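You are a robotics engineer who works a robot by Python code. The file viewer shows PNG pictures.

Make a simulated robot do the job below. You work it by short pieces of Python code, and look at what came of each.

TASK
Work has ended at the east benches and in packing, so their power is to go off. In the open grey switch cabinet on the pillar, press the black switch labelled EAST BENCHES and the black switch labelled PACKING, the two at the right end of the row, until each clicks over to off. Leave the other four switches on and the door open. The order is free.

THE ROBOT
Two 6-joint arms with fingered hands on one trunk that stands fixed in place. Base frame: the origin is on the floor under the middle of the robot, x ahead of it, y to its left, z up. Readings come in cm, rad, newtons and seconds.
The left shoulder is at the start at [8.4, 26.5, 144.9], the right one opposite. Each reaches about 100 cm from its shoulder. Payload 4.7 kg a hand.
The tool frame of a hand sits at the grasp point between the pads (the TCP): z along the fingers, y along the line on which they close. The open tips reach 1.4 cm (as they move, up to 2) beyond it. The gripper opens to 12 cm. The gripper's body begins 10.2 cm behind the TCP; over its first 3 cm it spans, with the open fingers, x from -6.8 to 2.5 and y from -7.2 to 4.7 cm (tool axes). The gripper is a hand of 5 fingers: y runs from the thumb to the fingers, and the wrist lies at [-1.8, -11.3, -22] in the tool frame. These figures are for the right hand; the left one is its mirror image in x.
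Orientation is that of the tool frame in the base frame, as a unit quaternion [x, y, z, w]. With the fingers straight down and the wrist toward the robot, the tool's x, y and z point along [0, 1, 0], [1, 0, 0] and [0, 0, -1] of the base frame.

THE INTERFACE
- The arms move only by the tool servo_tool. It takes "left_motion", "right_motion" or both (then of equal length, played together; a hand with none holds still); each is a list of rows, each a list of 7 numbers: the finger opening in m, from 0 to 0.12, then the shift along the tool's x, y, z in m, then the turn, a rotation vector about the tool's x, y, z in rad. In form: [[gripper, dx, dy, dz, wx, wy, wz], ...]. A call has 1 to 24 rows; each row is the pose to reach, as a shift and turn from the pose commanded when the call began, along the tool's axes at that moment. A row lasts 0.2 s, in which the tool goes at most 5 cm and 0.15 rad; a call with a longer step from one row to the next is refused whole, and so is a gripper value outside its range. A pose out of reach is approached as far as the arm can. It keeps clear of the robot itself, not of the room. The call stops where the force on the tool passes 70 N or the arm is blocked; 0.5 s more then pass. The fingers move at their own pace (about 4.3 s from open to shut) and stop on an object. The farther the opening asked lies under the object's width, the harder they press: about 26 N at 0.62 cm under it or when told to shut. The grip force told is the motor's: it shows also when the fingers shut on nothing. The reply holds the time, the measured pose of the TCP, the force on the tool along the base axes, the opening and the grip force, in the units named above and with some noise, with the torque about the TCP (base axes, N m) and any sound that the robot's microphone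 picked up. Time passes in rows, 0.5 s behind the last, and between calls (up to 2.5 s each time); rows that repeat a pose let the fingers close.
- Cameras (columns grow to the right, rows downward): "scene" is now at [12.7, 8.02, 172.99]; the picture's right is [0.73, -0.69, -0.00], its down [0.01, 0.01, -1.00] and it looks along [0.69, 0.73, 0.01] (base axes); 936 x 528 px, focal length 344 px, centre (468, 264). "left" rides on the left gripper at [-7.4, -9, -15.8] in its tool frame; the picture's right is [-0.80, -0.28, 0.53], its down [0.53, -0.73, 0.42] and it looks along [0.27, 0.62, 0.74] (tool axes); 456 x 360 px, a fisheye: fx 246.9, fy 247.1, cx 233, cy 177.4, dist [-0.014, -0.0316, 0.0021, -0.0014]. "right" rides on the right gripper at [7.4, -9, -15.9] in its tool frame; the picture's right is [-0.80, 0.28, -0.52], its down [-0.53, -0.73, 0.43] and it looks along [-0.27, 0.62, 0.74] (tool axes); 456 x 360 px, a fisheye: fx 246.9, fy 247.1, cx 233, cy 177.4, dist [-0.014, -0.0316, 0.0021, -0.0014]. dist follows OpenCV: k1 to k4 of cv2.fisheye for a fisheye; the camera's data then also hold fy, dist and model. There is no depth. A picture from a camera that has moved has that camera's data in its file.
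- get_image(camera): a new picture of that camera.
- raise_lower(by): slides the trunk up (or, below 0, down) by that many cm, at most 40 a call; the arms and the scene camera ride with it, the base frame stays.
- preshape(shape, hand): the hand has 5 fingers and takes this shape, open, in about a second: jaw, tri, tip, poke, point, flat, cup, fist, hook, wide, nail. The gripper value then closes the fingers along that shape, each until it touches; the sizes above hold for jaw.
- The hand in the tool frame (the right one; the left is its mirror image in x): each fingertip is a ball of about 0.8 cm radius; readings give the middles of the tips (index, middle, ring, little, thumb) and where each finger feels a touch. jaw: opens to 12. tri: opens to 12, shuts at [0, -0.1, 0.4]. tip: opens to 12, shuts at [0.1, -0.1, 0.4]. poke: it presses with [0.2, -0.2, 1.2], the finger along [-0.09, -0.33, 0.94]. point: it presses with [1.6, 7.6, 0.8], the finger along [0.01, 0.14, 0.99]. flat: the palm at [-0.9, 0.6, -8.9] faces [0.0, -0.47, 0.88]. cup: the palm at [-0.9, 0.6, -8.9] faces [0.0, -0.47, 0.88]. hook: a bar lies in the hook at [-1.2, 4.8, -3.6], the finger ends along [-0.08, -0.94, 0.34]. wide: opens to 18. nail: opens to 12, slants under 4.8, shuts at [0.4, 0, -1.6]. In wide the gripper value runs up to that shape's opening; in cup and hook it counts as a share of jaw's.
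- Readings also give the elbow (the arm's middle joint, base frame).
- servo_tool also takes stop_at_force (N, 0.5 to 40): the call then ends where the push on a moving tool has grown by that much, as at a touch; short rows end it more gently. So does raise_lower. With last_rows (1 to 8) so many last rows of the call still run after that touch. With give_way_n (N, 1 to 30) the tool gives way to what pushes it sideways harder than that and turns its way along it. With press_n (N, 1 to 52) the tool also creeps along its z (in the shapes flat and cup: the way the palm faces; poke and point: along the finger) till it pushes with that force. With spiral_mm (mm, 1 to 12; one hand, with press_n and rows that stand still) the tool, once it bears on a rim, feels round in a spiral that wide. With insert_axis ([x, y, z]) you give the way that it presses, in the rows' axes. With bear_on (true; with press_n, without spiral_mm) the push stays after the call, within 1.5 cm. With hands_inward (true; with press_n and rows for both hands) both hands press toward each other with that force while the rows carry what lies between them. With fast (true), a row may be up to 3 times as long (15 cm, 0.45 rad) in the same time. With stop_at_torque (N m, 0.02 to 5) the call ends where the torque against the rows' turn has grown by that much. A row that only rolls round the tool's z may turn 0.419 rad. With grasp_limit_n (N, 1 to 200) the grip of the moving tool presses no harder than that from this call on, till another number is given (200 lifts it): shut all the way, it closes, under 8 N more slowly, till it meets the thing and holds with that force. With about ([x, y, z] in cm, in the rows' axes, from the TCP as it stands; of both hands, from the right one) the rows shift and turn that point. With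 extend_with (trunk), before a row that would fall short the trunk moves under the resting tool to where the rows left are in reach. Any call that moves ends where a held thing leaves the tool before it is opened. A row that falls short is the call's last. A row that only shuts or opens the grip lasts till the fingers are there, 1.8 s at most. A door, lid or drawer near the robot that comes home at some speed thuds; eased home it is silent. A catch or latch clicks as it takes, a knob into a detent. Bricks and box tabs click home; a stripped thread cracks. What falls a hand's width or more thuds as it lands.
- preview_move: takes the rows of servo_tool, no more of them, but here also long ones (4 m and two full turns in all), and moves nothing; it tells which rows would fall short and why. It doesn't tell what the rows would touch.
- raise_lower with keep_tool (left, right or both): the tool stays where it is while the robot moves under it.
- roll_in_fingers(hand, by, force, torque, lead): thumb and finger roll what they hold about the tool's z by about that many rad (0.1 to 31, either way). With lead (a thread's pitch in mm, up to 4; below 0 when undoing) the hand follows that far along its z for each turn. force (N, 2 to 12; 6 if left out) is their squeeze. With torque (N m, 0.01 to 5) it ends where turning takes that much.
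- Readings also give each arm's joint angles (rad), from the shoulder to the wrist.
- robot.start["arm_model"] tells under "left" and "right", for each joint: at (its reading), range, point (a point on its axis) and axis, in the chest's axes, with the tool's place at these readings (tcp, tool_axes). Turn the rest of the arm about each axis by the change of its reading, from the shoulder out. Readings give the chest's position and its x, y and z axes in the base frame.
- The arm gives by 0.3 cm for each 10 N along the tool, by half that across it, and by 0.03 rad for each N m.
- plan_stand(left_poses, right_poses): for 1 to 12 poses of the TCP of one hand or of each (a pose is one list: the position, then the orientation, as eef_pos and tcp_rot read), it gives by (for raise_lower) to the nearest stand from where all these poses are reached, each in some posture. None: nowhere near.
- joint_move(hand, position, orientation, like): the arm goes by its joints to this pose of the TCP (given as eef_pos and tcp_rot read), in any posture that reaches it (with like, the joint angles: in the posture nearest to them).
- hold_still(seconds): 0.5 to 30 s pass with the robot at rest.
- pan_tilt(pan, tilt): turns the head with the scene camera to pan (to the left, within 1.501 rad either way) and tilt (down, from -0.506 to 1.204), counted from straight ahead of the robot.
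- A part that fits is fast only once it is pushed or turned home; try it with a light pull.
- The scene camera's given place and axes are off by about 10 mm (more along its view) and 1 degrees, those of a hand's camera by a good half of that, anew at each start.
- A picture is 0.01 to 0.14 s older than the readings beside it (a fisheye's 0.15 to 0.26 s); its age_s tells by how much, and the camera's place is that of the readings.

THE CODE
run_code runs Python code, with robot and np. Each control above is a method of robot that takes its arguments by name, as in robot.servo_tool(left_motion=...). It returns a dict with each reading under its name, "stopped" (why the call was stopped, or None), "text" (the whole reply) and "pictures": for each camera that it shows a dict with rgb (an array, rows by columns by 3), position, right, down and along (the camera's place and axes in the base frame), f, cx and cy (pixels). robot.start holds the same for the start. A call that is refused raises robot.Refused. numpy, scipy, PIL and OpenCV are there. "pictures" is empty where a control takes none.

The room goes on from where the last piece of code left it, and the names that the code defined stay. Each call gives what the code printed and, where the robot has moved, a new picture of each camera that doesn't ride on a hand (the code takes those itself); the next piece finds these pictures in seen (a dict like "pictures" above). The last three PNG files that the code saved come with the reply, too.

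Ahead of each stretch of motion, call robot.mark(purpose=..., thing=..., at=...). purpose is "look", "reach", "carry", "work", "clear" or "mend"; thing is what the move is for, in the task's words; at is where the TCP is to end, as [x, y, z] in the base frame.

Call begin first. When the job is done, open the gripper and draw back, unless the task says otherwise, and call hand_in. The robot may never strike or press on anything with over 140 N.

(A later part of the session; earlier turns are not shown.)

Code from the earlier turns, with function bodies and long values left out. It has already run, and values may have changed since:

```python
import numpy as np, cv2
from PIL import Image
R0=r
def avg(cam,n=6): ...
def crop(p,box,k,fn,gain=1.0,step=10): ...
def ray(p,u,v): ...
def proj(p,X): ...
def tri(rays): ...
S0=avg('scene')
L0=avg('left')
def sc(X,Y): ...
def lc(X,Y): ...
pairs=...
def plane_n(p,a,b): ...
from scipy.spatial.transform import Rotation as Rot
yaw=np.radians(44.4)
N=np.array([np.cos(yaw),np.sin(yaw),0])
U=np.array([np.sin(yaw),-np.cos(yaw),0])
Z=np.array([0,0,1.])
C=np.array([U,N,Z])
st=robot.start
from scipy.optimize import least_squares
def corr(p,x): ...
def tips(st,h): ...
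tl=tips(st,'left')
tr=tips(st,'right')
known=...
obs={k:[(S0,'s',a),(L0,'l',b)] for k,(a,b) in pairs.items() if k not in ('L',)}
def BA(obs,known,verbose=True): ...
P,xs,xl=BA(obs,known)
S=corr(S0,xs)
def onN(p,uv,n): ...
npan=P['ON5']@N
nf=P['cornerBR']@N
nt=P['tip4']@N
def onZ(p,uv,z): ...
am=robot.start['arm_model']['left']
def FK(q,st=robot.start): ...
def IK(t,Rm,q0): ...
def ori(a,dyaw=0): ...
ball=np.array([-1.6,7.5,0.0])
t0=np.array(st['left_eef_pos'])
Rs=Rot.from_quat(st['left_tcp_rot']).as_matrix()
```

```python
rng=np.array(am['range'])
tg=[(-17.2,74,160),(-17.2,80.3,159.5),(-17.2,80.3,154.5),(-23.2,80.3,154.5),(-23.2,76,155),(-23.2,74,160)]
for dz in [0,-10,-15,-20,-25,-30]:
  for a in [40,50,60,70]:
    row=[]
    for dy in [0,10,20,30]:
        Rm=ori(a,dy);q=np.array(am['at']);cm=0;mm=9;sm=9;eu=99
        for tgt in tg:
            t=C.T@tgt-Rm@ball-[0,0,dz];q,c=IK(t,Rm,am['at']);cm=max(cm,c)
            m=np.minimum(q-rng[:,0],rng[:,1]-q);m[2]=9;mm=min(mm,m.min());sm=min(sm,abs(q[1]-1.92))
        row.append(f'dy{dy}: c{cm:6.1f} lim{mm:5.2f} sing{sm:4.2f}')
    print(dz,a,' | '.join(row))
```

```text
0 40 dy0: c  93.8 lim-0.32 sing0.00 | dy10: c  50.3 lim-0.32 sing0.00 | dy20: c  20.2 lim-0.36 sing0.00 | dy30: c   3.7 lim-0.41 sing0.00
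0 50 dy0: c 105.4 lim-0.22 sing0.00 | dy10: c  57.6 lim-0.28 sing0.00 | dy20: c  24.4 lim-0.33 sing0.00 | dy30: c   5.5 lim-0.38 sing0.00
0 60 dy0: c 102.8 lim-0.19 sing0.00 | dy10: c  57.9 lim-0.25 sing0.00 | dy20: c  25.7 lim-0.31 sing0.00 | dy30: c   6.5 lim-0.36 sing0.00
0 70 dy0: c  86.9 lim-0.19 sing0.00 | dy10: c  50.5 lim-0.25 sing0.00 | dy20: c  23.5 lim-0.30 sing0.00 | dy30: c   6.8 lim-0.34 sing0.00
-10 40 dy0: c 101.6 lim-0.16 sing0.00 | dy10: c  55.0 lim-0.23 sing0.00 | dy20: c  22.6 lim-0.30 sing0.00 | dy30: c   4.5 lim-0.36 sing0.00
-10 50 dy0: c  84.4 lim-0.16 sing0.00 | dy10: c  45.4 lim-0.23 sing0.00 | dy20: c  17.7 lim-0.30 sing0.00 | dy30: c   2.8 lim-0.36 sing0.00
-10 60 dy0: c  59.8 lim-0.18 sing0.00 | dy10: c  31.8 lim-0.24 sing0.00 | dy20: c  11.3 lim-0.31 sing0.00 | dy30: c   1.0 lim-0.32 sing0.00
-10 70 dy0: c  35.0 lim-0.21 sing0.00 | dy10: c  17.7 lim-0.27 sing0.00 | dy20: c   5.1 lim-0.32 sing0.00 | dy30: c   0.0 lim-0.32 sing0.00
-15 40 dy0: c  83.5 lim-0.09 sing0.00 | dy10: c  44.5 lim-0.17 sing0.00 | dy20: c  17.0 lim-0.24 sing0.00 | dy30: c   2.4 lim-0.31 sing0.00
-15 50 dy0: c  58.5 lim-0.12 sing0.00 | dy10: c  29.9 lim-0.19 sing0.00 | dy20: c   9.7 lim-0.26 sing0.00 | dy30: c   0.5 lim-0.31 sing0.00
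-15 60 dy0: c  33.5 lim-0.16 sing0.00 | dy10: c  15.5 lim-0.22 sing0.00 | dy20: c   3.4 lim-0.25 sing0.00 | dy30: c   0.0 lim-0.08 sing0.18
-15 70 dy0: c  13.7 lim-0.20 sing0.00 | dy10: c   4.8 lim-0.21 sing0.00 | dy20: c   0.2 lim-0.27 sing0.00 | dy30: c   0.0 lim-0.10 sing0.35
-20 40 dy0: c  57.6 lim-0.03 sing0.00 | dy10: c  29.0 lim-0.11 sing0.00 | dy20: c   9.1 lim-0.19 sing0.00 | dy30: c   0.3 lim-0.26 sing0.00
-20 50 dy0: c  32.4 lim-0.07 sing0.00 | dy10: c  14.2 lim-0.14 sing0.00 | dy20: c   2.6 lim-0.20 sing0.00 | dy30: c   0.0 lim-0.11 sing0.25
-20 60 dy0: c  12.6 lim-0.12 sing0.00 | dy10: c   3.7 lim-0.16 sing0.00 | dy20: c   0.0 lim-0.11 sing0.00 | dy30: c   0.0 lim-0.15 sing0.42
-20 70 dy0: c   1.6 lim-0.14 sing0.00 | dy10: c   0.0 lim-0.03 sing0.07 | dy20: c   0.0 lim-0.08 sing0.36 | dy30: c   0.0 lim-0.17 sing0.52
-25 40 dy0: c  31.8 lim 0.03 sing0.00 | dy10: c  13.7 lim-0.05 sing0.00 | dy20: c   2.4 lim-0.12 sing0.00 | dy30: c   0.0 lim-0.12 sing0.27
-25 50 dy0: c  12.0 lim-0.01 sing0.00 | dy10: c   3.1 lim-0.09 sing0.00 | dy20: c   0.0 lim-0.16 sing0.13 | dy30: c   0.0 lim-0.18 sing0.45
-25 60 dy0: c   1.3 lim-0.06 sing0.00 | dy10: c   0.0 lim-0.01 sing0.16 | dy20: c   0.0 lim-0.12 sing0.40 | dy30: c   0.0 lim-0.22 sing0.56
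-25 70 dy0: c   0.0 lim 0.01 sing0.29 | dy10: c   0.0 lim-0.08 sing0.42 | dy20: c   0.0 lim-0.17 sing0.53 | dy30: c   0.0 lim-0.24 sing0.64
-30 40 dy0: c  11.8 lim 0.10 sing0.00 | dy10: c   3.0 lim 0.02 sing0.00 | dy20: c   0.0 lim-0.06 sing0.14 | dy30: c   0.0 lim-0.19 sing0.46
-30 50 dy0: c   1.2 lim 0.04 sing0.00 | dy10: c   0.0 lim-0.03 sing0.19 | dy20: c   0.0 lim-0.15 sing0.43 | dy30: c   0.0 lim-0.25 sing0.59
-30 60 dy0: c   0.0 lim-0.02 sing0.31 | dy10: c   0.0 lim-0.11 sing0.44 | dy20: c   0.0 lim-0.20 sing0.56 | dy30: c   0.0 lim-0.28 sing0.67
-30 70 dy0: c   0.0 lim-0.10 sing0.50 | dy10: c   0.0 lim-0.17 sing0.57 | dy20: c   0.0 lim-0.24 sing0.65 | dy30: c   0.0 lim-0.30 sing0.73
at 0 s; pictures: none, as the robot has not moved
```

```python
for dz in [-30,-35,-40,-45,-50]:
  for a in [25,35,45,55]:
    row=[]
    for dy in [-10,0,10,20]:
        Rm=ori(a,dy);q=np.array(am['at']);cm=0;mm=9;sm=9;eu=99
        for tgt in tg:
            t=C.T@tgt-Rm@ball-[0,0,dz];q,c=IK(t,Rm,am['at']);cm=max(cm,c)
            m=np.minimum(q-rng[:,0],rng[:,1]-q);m[2]=9
            if m.min()<mm: mm=m.min();j=m.argmin()
            sm=min(sm,abs(q[1]-1.92))
        row.append(f'dy{dy}: c{cm:5.1f} lim{mm:5.2f}({j}) sing{sm:4.2f}')
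    print(dz,a,' | '.join(row))
for a,dy in [(45,0),(35,0),(45,10)]:
    Rm=ori(a,dy)
    poses=[list(C.T@t-Rm@ball)+list(Rot.from_matrix(Rm).as_quat()) for t in tg]
    print(a,dy,robot.plan_stand(left_poses=poses)['text'])
```

```text
-30 25 dy-10: c 68.1 lim 0.29(5) sing0.00 | dy0: c 43.5 lim 0.18(5) sing0.00 | dy10: c 21.2 lim 0.09(5) sing0.00 | dy20: c  6.0 lim 0.01(5) sing0.00
-30 35 dy-10: c 35.6 lim 0.22(5) sing0.00 | dy0: c 20.7 lim 0.13(5) sing0.00 | dy10: c  7.5 lim 0.05(5) sing0.00 | dy20: c  0.5 lim-0.03(5) sing0.00
-30 45 dy-10: c 12.2 lim 0.14(5) sing0.00 | dy0: c  5.2 lim 0.07(5) sing0.00 | dy10: c  0.5 lim-0.00(5) sing0.00 | dy20: c  0.0 lim-0.11(1) sing0.32
-30 55 dy-10: c  0.8 lim 0.07(5) sing0.00 | dy0: c  0.0 lim 0.04(1) sing0.10 | dy10: c  0.0 lim-0.07(1) sing0.34 | dy20: c  0.0 lim-0.18(1) sing0.50
-35 25 dy-10: c 34.8 lim 0.37(5) sing0.00 | dy0: c 20.4 lim 0.25(5) sing0.00 | dy10: c  7.7 lim 0.19(5) sing0.00 | dy20: c  0.7 lim 0.01(1) sing0.00
-35 35 dy-10: c 12.1 lim 0.29(5) sing0.00 | dy0: c  5.2 lim 0.19(1) sing0.00 | dy10: c  0.5 lim 0.03(1) sing0.00 | dy20: c  0.0 lim-0.11(1) sing0.32
-35 45 dy-10: c  0.8 lim 0.14(1) sing0.00 | dy0: c  0.0 lim 0.03(1) sing0.11 | dy10: c  0.0 lim-0.09(1) sing0.35 | dy20: c  0.0 lim-0.19(1) sing0.52
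-35 55 dy-10: c  0.0 lim 0.00(1) sing0.34 | dy0: c  0.0 lim-0.08(1) sing0.43 | dy10: c  0.0 lim-0.16(1) sing0.53 | dy20: c  0.0 lim-0.25(1) sing0.64
-40 25 dy-10: c 11.7 lim 0.38(1) sing0.00 | dy0: c  5.1 lim 0.20(1) sing0.00 | dy10: c  0.5 lim 0.04(1) sing0.00 | dy20: c  0.0 lim-0.09(1) sing0.30
-40 35 dy-10: c  0.9 lim 0.14(1) sing0.00 | dy0: c  0.0 lim 0.03(1) sing0.10 | dy10: c  0.0 lim-0.08(1) sing0.35 | dy20: c  0.0 lim-0.19(1) sing0.51
-40 45 dy-10: c  0.0 lim-0.00(1) sing0.34 | dy0: c  0.0 lim-0.09(1) sing0.43 | dy10: c  0.0 lim-0.17(1) sing0.54 | dy20: c  0.0 lim-0.26(1) sing0.65
-40 55 dy-10: c  0.0 lim-0.10(1) sing0.53 | dy0: c  0.0 lim-0.17(1) sing0.59 | dy10: c  0.0 lim-0.24(1) sing0.66 | dy20: c  0.0 lim-0.31(1) sing0.74
-45 25 dy-10: c  0.8 lim 0.15(1) sing0.00 | dy0: c  0.0 lim 0.04(1) sing0.10 | dy10: c  0.0 lim-0.07(1) sing0.34 | dy20: c  0.0 lim-0.17(1) sing0.50
-45 35 dy-10: c  0.0 lim 0.00(1) sing0.34 | dy0: c  0.0 lim-0.08(1) sing0.43 | dy10: c  0.0 lim-0.17(1) sing0.54 | dy20: c  0.0 lim-0.26(1) sing0.64
-45 45 dy-10: c  0.0 lim-0.11(1) sing0.53 | dy0: c  0.0 lim-0.18(1) sing0.59 | dy10: c  0.0 lim-0.25(1) sing0.67 | dy20: c  0.0 lim-0.32(1) sing0.75
-45 55 dy-10: c  0.0 lim-0.19(1) sing0.65 | dy0: c  0.0 lim-0.25(1) sing0.70 | dy10: c  0.0 lim-0.30(1) sing0.76 | dy20: c  0.0 lim-0.36(1) sing0.82
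-50 25 dy-10: c  0.0 lim 0.00(1) sing0.34 | dy0: c  0.0 lim-0.08(1) sing0.43 | dy10: c  0.0 lim-0.16(1) sing0.53 | dy20: c  0.0 lim-0.24(1) sing0.63
-50 35 dy-10: c  0.0 lim-0.11(1) sing0.52 | dy0: c  0.0 lim-0.18(1) sing0.59 | dy10: c  0.0 lim-0.25(1) sing0.67 | dy20: c  0.0 lim-0.32(1) sing0.75
-50 45 dy-10: c  0.0 lim-0.19(1) sing0.66 | dy0: c  0.0 lim-0.25(1) sing0.71 | dy10: c  0.0 lim-0.31(1) sing0.77 | dy20: c  0.0 lim-0.37(1) sing0.83
-50 55 dy-10: c  3.1 lim-0.26(1) sing0.76 | dy0: c  1.6 lim-0.31(1) sing0.80 | dy10: c  1.2 lim-0.36(1) sing0.84 | dy20: c  1.7 lim-0.41(1) sing0.90
45 0 by: None
35 0 by: -40.0
45 10 by: None
at 0 s; pictures: scene
```

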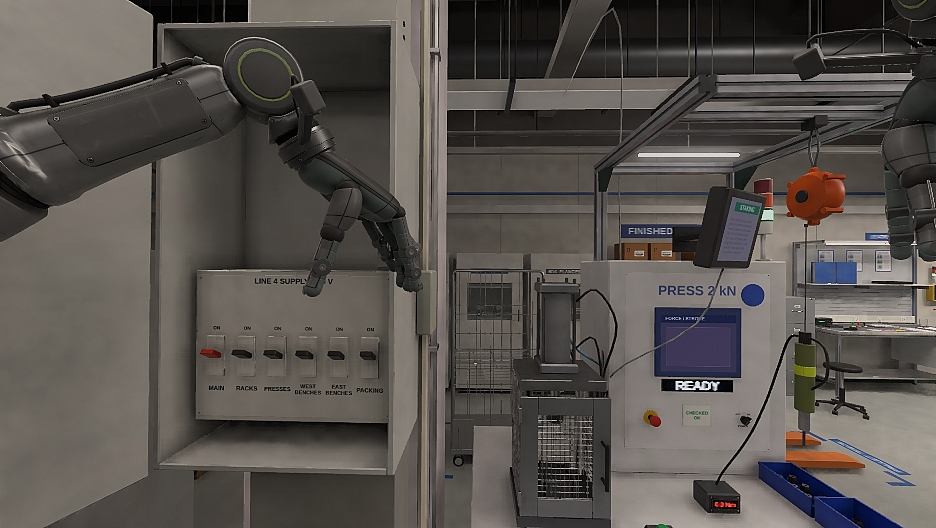

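```python
for dz in [-26,-28,-30]:
  for (u,a,dy) in [(-17.2,60,-8),(-23.2,60,2)]:
    out=[]
    for n,z in [(74,160),(76,160),(80.2,159),(80.2,154.5),(76,154.5)]:
        Rm=ori(a,dy);q,c=IK(C.T@np.array([u,n,z])-Rm@ball-[0,0,dz],Rm,am['at'])
        out.append(f'{q[1]:.2f}/{q[5]:.2f}/{c:.1f}')
    print(dz,u,out,(C@FK(q)[2][3]).round(0))
X,e=tri([ray(S,805,371),ray(R0,217.5,68.5)]);print('driver',(C@X).round(0),e)
X,e=tri([ray(S,726,506),ray(R0,145,113)]);print('display',(C@X).round(0),e)
print('bench edge',onZ(R0,(215,150),X[2]-3).round(0),onZ(R0,(2,181),X[2]-3).round(0))
im=R0['rgb'].copy()
for z in [170,150,130,110,0]:
    print(z,proj(R0,[71,1,z]).round(0),proj(R0,[79,1,z]).round(0),proj(R0,[41,-12,z]).round(0))
```

```text
-26 -17.2 ['2.38/-1.47/0.0', '2.37/-1.44/0.0', '2.31/-1.39/0.0', '1.92/-1.83/0.0', '1.96/-1.89/0.0'] [-42.  51. 163.]
-26 -23.2 ['2.36/-1.63/0.0', '2.34/-1.59/0.0', '2.28/-1.55/0.0', '1.92/-1.96/0.2', '1.92/-2.08/0.1'] [-42.  52. 162.]
-28 -17.2 ['2.45/-1.41/0.0', '2.44/-1.38/0.0', '2.39/-1.33/0.0', '2.19/-1.52/0.0', '2.20/-1.61/0.0'] [-45.  43. 167.]
-28 -23.2 ['2.43/-1.55/0.0', '2.42/-1.52/0.0', '2.37/-1.47/0.0', '2.13/-1.72/0.0', '2.15/-1.81/0.0'] [-45.  44. 166.]
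-30 -17.2 ['2.51/-1.37/0.0', '2.50/-1.34/0.0', '2.45/-1.28/0.0', '2.29/-1.41/0.0', '2.31/-1.50/0.0'] [-44.  39. 170.]
-30 -23.2 ['2.49/-1.50/0.0', '2.48/-1.47/0.0', '2.43/-1.41/0.0', '2.26/-1.58/0.0', '2.27/-1.67/0.0'] [-45.  40. 169.]
driver [ 86. 105. 147.] [0.04, 0.04]
display [ 77. 120. 103.] [0.36, 0.36]
bench edge [110.  98. 100.] [  6.  96. 100.]
170 [206. 243.] [230. 182.] [229. 466.]
150 [155. 266.] [173. 227.] [171. 424.]
130 [135. 274.] [148. 247.] [144. 392.]
110 [125. 278.] [135. 257.] [131. 371.]
0 [106. 285.] [111. 276.] [108. 327.]
at 0 s; pictures: none, as the robot has not moved
```

```python
robot.mark(purpose='reach',thing='black switch labelled PACKING',at=[34.9,47.9,141.7])
r=robot.preshape(shape='point',hand='left');print(r['text'])
r=robot.raise_lower(by=-29);print(r['text'])
st1=r
S1=avg('scene');L1=avg('left')
Image.fromarray(L1['rgb']).resize((1368,1080),Image.LANCZOS).save('l.png')
crop(S1,(170,110,440,340),5,'a.png',1.5)
```

```text
time_s: 1.6
left_eef_pos: [34.88, 47.84, 170.74]
left_tcp_rot: [0.707, 0.708, 0.0, 0.0]
left_wrist_force: [0.5, 0.3, -0.4]
left_torque: [0.02, -0.02, 0.01]
left_opening: 0.0
left_finger_force: 0.1
left_shape: point
left_fingertips: [[-1.6, 7.66, -0.07], [1.12, -0.83, -6.45], [3.06, -1.11, -7.04], [4.45, -1.28, -7.26], [-2.15, 3.87, -3.19]]
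left_joint angles: [0.682, 2.407, 0.0, 1.698, 2.34, -1.496, 0.278]
left_elbow: [-2.78, 55.93, 174.06]
right_eef_pos: [70.88, 1.15, 175.57]
right_tcp_rot: [0.707, 0.707, -0.002, 0.0]
right_wrist_force: [0.1, 0.0, 0.4]
right_torque: [0.01, 0.01, 0.01]
right_opening: 11.95
right_finger_force: 0.1
right_shape: jaw
right_fingertips: [[0.73, 6.8, 0.36], [-1.23, 6.78, 0.45], [-3.35, 6.83, 0.05], [-5.03, 6.7, -2.18], [0.02, -6.85, 0.29]]
right_joint angles: [2.213, 0.182, 0.0, 0.431, 0.25, -1.936, 0.398]
right_elbow: [40.81, -12.52, 173.05]
trunk travel left (down, up): [-92.1, 1.9]
chest position: [0.41, 0.33, 144.56]
chest axes: [[1.0, 0.0, -0.0029], [0.0, 1.0, -0.0022], [0.0029, 0.0022, 1.0]]
head pan, tilt: [0.817, -0.016]
time_s: 6.0
left_eef_pos: [34.77, 47.91, 141.93]
left_tcp_rot: [0.707, 0.708, 0.0, 0.0]
left_wrist_force: [-0.3, -0.2, -0.4]
left_torque: [0.0, -0.04, 0.01]
left_opening: 0.0
left_finger_force: 0.0
left_shape: point
left_fingertips: [[-1.71, 7.49, -0.02], [1.05, -0.94, -6.73], [2.97, -1.09, -7.35], [4.42, -1.21, -8.0], [-2.12, 3.6, -3.28]]
left_joint angles: [0.681, 2.405, 0.0, 1.695, 2.34, -1.497, 0.274]
left_elbow: [-2.87, 55.98, 144.84]
right_eef_pos: [70.98, 1.02, 146.54]
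right_tcp_rot: [0.707, 0.707, -0.003, 0.0]
right_wrist_force: [-0.5, 0.7, -0.5]
right_torque: [-0.01, 0.03, -0.01]
right_opening: 11.96
right_finger_force: 0.1
right_shape: jaw
right_fingertips: [[0.73, 6.8, 0.36], [-1.23, 6.78, 0.45], [-3.35, 6.83, 0.05], [-5.03, 6.7, -2.18], [0.02, -6.85, 0.29]]
right_joint angles: [2.211, 0.18, 0.0, 0.433, 0.25, -1.937, 0.398]
right_elbow: [40.91, -12.4, 144.23]
trunk travel left (down, up): [-63.1, 30.9]
chest position: [0.45, 0.25, 115.59]
chest axes: [[1.0, 0.0, -0.0031], [0.0, 1.0, -0.0023], [0.0031, 0.0023, 1.0]]
head pan, tilt: [0.817, -0.016]
at 6 s; pictures: scene, l.png, a.png
```

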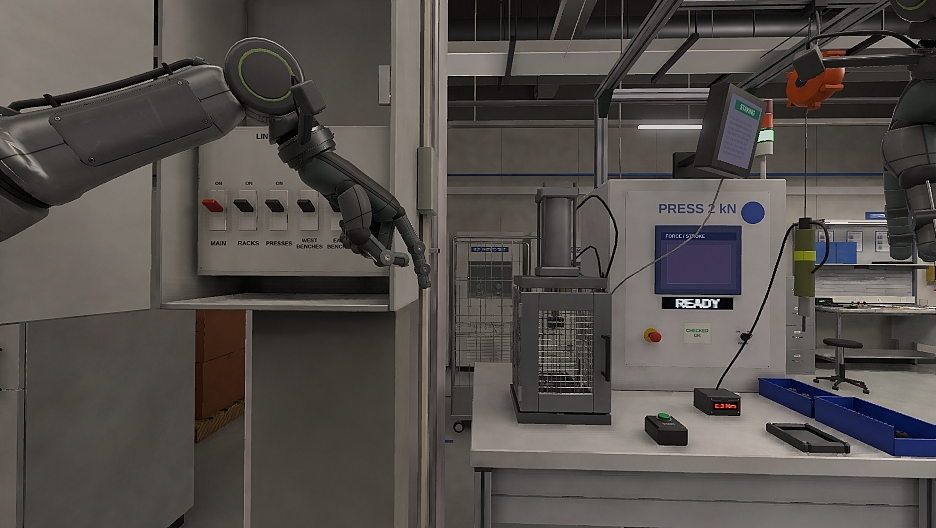

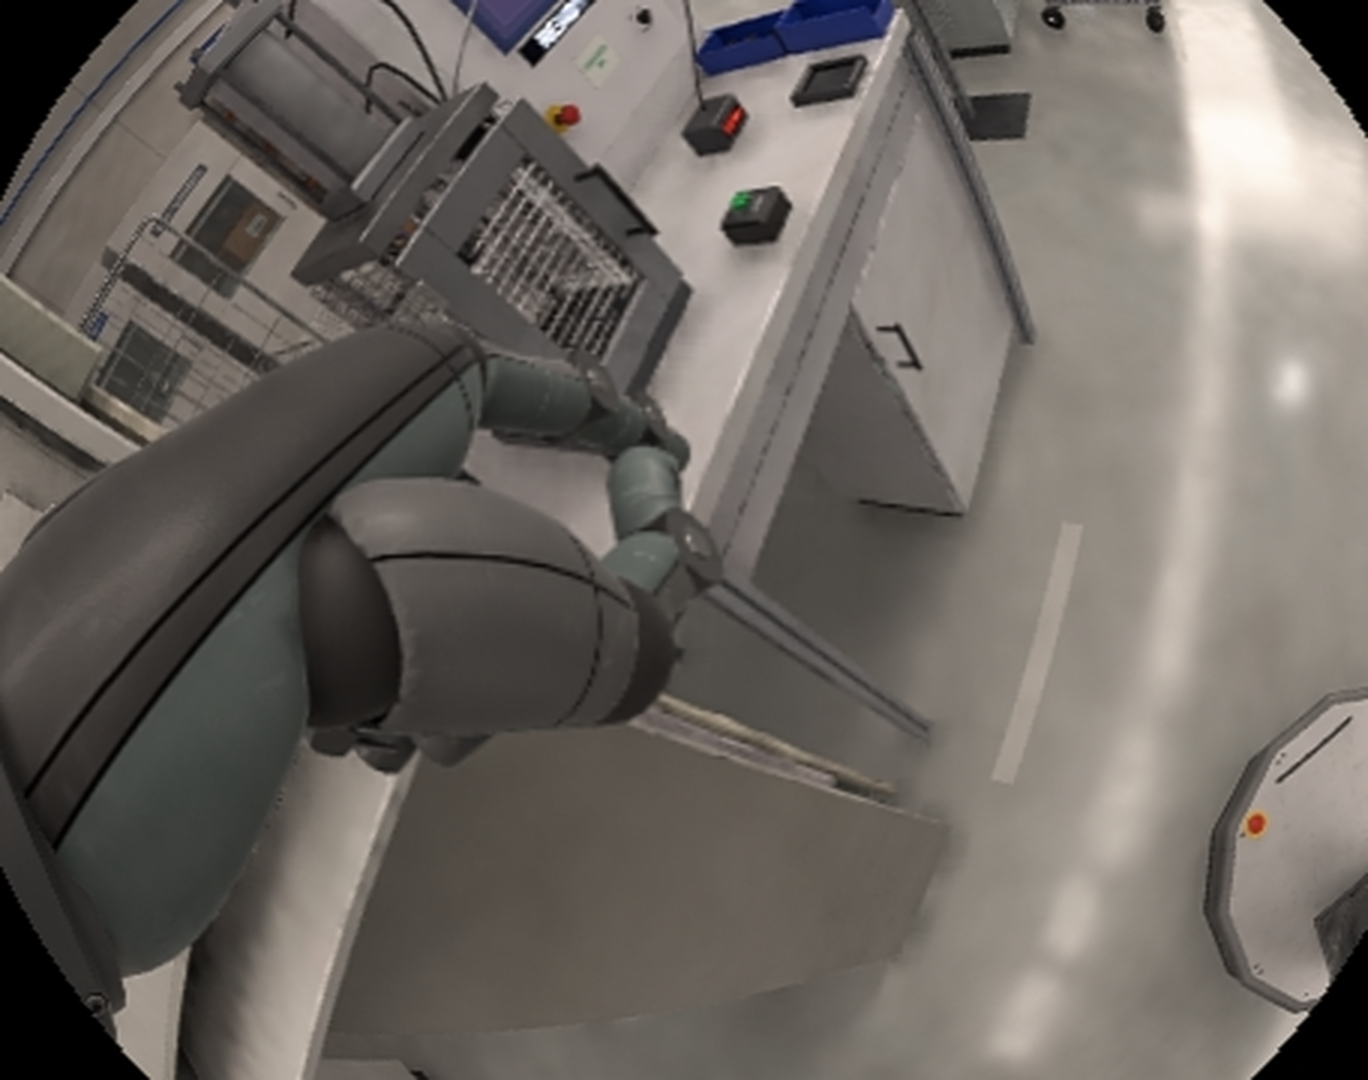

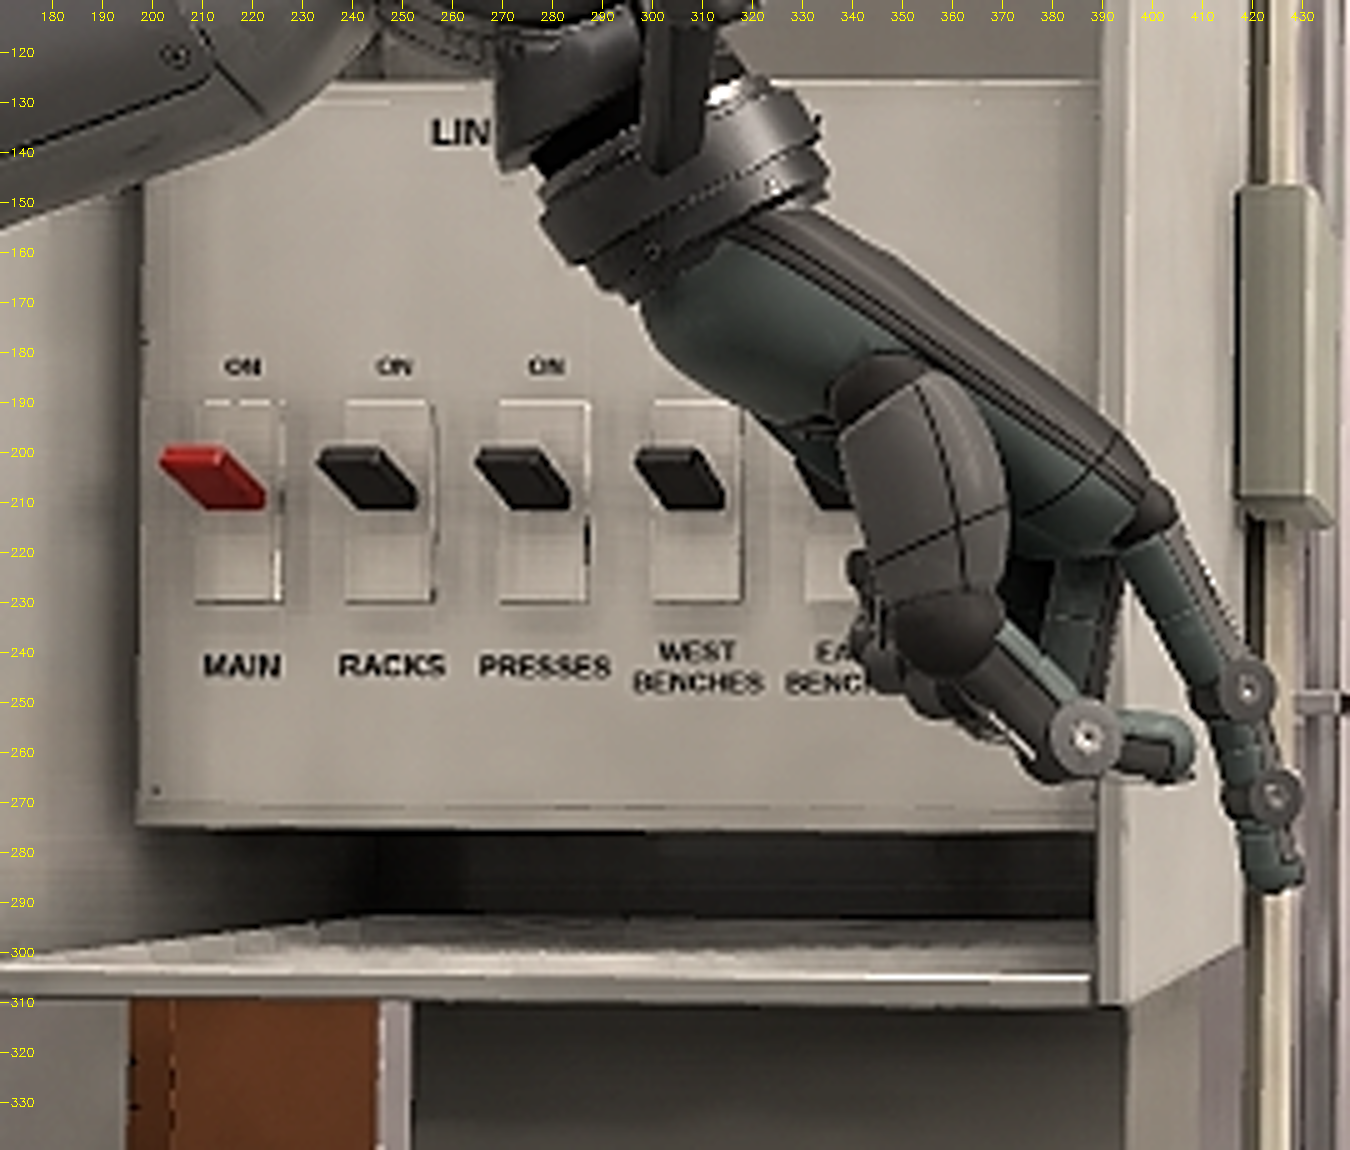

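```python
crop(S1,(195,175,325,255),11,'a.png',1.7,step=5)
crop(S0,(195,320,325,400),11,'b.png',1.9,step=5)
print({k:v for k,v in S1.items() if k!='rgb'})
```

```text
{'position': array([ 12.63,   7.96, 144.02]), 'right': array([ 7.285e-01, -6.850e-01, -7.000e-04]), 'down': array([ 0.0071,  0.0087, -0.9999]), 'along': array([0.685 , 0.7285, 0.0112]), 'f': 344.2, 'cx': 468.0, 'cy': 264.0, 'age_s': 0.025}
at 6 s; pictures: a.png, b.png
```

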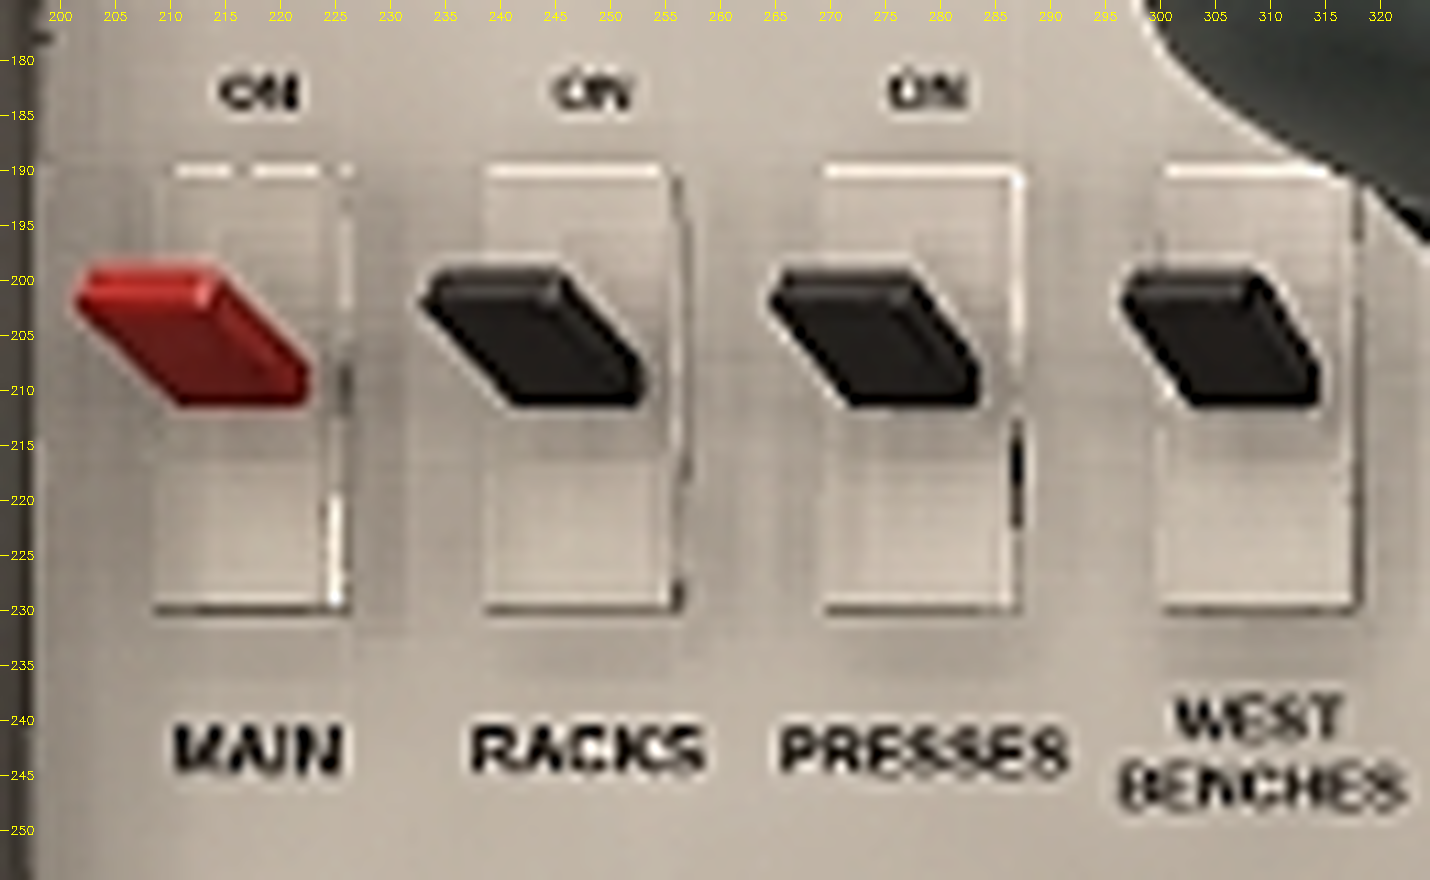

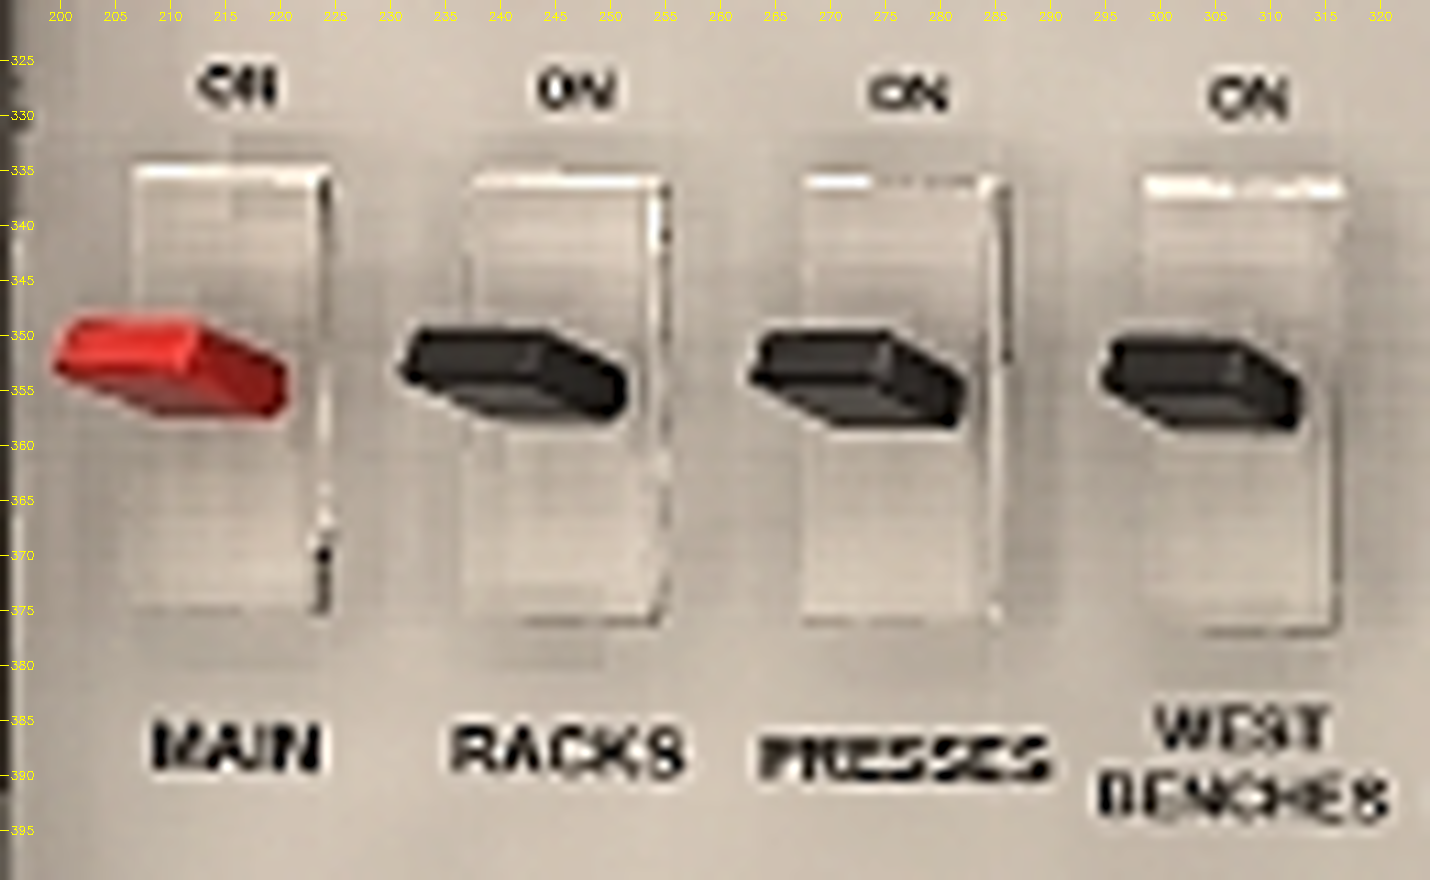

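```python
def s1(X,Y): return (195+X/11-0.5,175+Y/11-0.5)
def s0(X,Y): return (195+X/11-0.5,320+Y/11-0.5)
obs['ON1']=[(S0,'s',s0(238,85)),(S1,'s',s1(260,92))]
for k,v in {'ON2':(593,92),'ON3':(928,92),'RACKS':(588,750),'PRESSES':(924,752),'WEST':(1260,717),'BENCH':(1263,787),'tip4':(1194,286),'tip3':(844,286)}.items(): obs[k].append((S1,'s',s1(*v)))
obs['MAIN']=[(S0,'s',s0(237,747)),(S1,'s',s1(259,750))]
obs['tip1']=[(S0,'s',s0(128,345)),(S1,'s',s1(149,285))]
obs['tip2']=[(S0,'s',s0(474,353)),(S1,'s',s1(495,286))]
obs['root4']=[(S0,'s',s0(1232,430)),(S1,'s',s1(1253,407))]
obs['root1']=[(S0,'s',s0(216,417)),(S1,'s',s1(240,407))]
obs['cornerBR'].append((S1,'s',(392.5,308.5)))
t1=tips(st1,'left')
known+= [(S1,'s',t1[0],(423.7,282.5),0.7),(L1,'l',t1[0],(221.5,150.5),2)]
P,xs,xl=BA(obs,known)
from scipy.spatial.transform import Slerp
ball=np.array(st1['left_fingertips'][0])
def pose(st): return np.array(st['left_eef_pos']),Rot.from_quat(st['left_tcp_rot']).as_matrix()
def ballpos(st): return C@tips(st,'left')[0]
def rows_from(cur,poses,g=0.0):
    t0,R0_=cur
    return [[g]+list(R0_.T@(t-t0)/100)+list(Rot.from_matrix(R0_.T@Rm).as_rotvec()) for t,Rm in poses]
def bp(b,Rm): return (C.T@np.array(b,float)-Rm@ball,Rm)
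cur=pose(st1);b0=ballpos(st1);print(b0)
R6=ori(60,-8);b1=np.array([-17.4,76.0,159.8])
sl=Slerp([0,1],Rot.from_matrix([cur[1],R6]))
poses=[];q=np.array(st1['left_joint angles'])
n=12
for i in range(1,n+1):
    s=(1-np.cos(np.pi*i/n))/2
    b=b0+(b1-b0)*s
    poses.append(bp(b,sl(s).as_matrix()))
    q,c=IK(poses[-1][0]+[0,0,29],poses[-1][1],q);print(b.round(1),q.round(2),round(c,2),(C@FK(q)[2][3]).round(0))
rows=rows_from(cur,poses)
print(robot.preview_move(left_motion=rows)['text'])
```

```text
cost 7.5085931248410525 [ 1.104e+00 -2.190e-01  5.140e-01 -7.000e-03  8.000e-03 -8.000e-03
  1.490e-01  6.500e-02  2.350e-01  2.000e-03 -1.000e-03 -1.000e-03]
ON2 [-42.    82.37 160.48] [0.23 0.44 0.21]
ON3 [-35.88  82.45 160.48] [0.2 0.4 0.2]
ON4 [-29.64  82.43 160.53] [0.26 0.51 0.26]
ON5 [-23.48  82.64 160.52] [0.21 0.48 0.25]
RACKS [-41.99  82.37 148.51] [0.22 0.43 0.22]
PRESSES [-35.77  82.4  148.5 ] [0.19 0.4  0.21]
WEST [-29.62  82.47 149.15] [0.17 0.37 0.2 ]
BENCH [-29.58  82.47 147.9 ] [0.17 0.37 0.2 ]
tip4 [-29.64  79.91 156.45] [0.16 0.34 0.18]
tip3 [-35.78  79.78 156.45] [0.18 0.37 0.19]
cornerBR [-11.26  76.01 136.47] [0.13 0.32 0.16]
ON1 [-48.35  82.52 160.5 ] [0.38 0.6  0.23]
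MAIN [-48.23  82.49 148.47] [0.38 0.59 0.23]
tip1 [-48.15  79.78 156.45] [0.36 0.57 0.22]
tip2 [-41.91  79.71 156.42] [0.32 0.55 0.2 ]
root4 [-29.59  81.93 154.68] [0.26 0.54 0.19]
root1 [-48.17  81.86 154.64] [0.38 0.59 0.23]
[ -3.44674424  62.52719151 141.95      ]
[ -3.7  62.8 142.3] [ 0.68  2.4   0.    1.69  2.32 -1.49  0.28] 0.0 [-42.  38. 174.]
[ -4.4  63.4 143.1] [ 0.69  2.4   0.    1.68  2.29 -1.5   0.3 ] 0.0 [-42.  37. 174.]
[ -5.5  64.5 144.6] [ 0.71  2.4   0.    1.66  2.24 -1.5   0.32] 0.0 [-42.  37. 174.]
[ -6.9  65.9 146.4] [ 0.73  2.4   0.    1.64  2.18 -1.5   0.35] 0.0 [-43.  37. 173.]
[ -8.6  67.5 148.6] [ 0.75  2.41  0.    1.62  2.11 -1.49  0.39] 0.0 [-43.  36. 173.]
[-10.4  69.3 150.9] [ 0.75  2.42  0.    1.59  2.04 -1.48  0.43] 0.0 [-43.  36. 173.]
[-12.2  71.  153.2] [ 0.75  2.43  0.    1.57  1.96 -1.46  0.46] 0.0 [-43.  36. 174.]
[-13.9  72.6 155.3] [ 0.75  2.44  0.    1.55  1.89 -1.43  0.5 ] 0.0 [-43.  35. 174.]
[-15.4  74.  157.2] [ 0.73  2.44  0.    1.53  1.83 -1.41  0.54] 0.0 [-43.  35. 174.]
[-16.5  75.1 158.6] [ 0.72  2.45  0.    1.51  1.78 -1.39  0.57] 0.0 [-42.  35. 174.]
[-17.2  75.8 159.5] [ 0.71  2.45  0.    1.5   1.75 -1.37  0.59] 0.0 [-42.  35. 175.]
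[-17.4  76.  159.8] [ 0.71  2.46  0.    1.5   1.74 -1.37  0.59] 0.0 [-42.  35. 175.]
every row is in reach
left fingertips at the last pose, as now bent (base frame): [[42.0, 65.5, 159.8], [31.7, 61.4, 161.4], [30.2, 62.7, 161.9], [29.1, 63.6, 162.3], [38.2, 62.2, 160.6]]
at 6 s; pictures: scene
```

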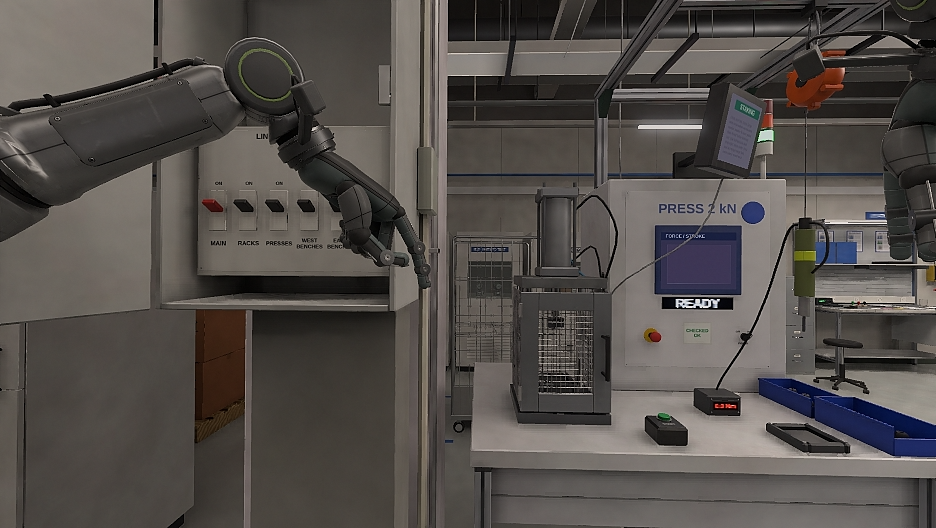

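```python
b1=np.array([-17.3,77.0,159.2])
poses=[]
for i in range(1,n+1):
    s=(1-np.cos(np.pi*i/n))/2
    poses.append(bp(b0+(b1-b0)*s,sl(s).as_matrix()))
robot.mark(purpose='reach',thing='black switch labelled PACKING',at=[float(v) for v in poses[-1][0]])
r=robot.servo_tool(left_motion=rows_from(cur,poses));print(r['text']);st2=r
print(ballpos(r))
S2=avg('scene');L2=avg('left')
Image.fromarray(L2['rgb']).resize((1368,1080),Image.LANCZOS).save('l.png')
crop(S2,(290,150,410,260),10,'a.png',1.7,step=5)
crop(L2,(170,100,310,230),9,'b.png',1.2,step=5)
```

```text
time_s: 9.6
left_eef_pos: [36.53, 63.58, 155.44]
left_tcp_rot: [0.437, 0.861, 0.23, 0.117]
left_wrist_force: [0.4, 0.0, 0.6]
left_torque: [0.04, 0.0, -0.03]
left_opening: 0.0
left_finger_force: 0.0
left_shape: point
left_fingertips: [[-1.56, 7.47, -0.03], [1.05, -0.94, -6.73], [2.97, -1.09, -7.35], [4.42, -1.21, -8.0], [-2.12, 3.6, -3.28]]
left_joint angles: [0.714, 2.447, 0.0, 1.503, 1.735, -1.367, 0.597]
left_elbow: [-4.16, 54.99, 145.48]
right_eef_pos: [70.95, 1.01, 146.52]
right_tcp_rot: [0.707, 0.707, -0.002, 0.0]
right_wrist_force: [0.3, -0.6, -0.3]
right_torque: [0.0, -0.02, -0.02]
right_opening: 11.96
right_finger_force: 0.1
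right_shape: jaw
right_fingertips: [[0.73, 6.8, 0.36], [-1.23, 6.78, 0.45], [-3.35, 6.83, 0.05], [-5.03, 6.7, -2.18], [0.02, -6.85, 0.29]]
right_joint angles: [2.21, 0.18, 0.0, 0.436, 0.25, -1.937, 0.4]
right_elbow: [41.02, -12.86, 144.13]
left joints allow a turn about the tool's z of: [1.396, -0.349]
trunk travel left (down, up): [-63.1, 30.9]
chest position: [0.41, 0.25, 115.59]
chest axes: [[1.0, 0.0, -0.0028], [0.0, 1.0, -0.0023], [0.0028, 0.0023, 1.0]]
head pan, tilt: [0.817, -0.016]
[-17.40094466  76.75390287 159.1933222 ]
at 10 s; pictures: scene, l.png, a.png, b.png
```

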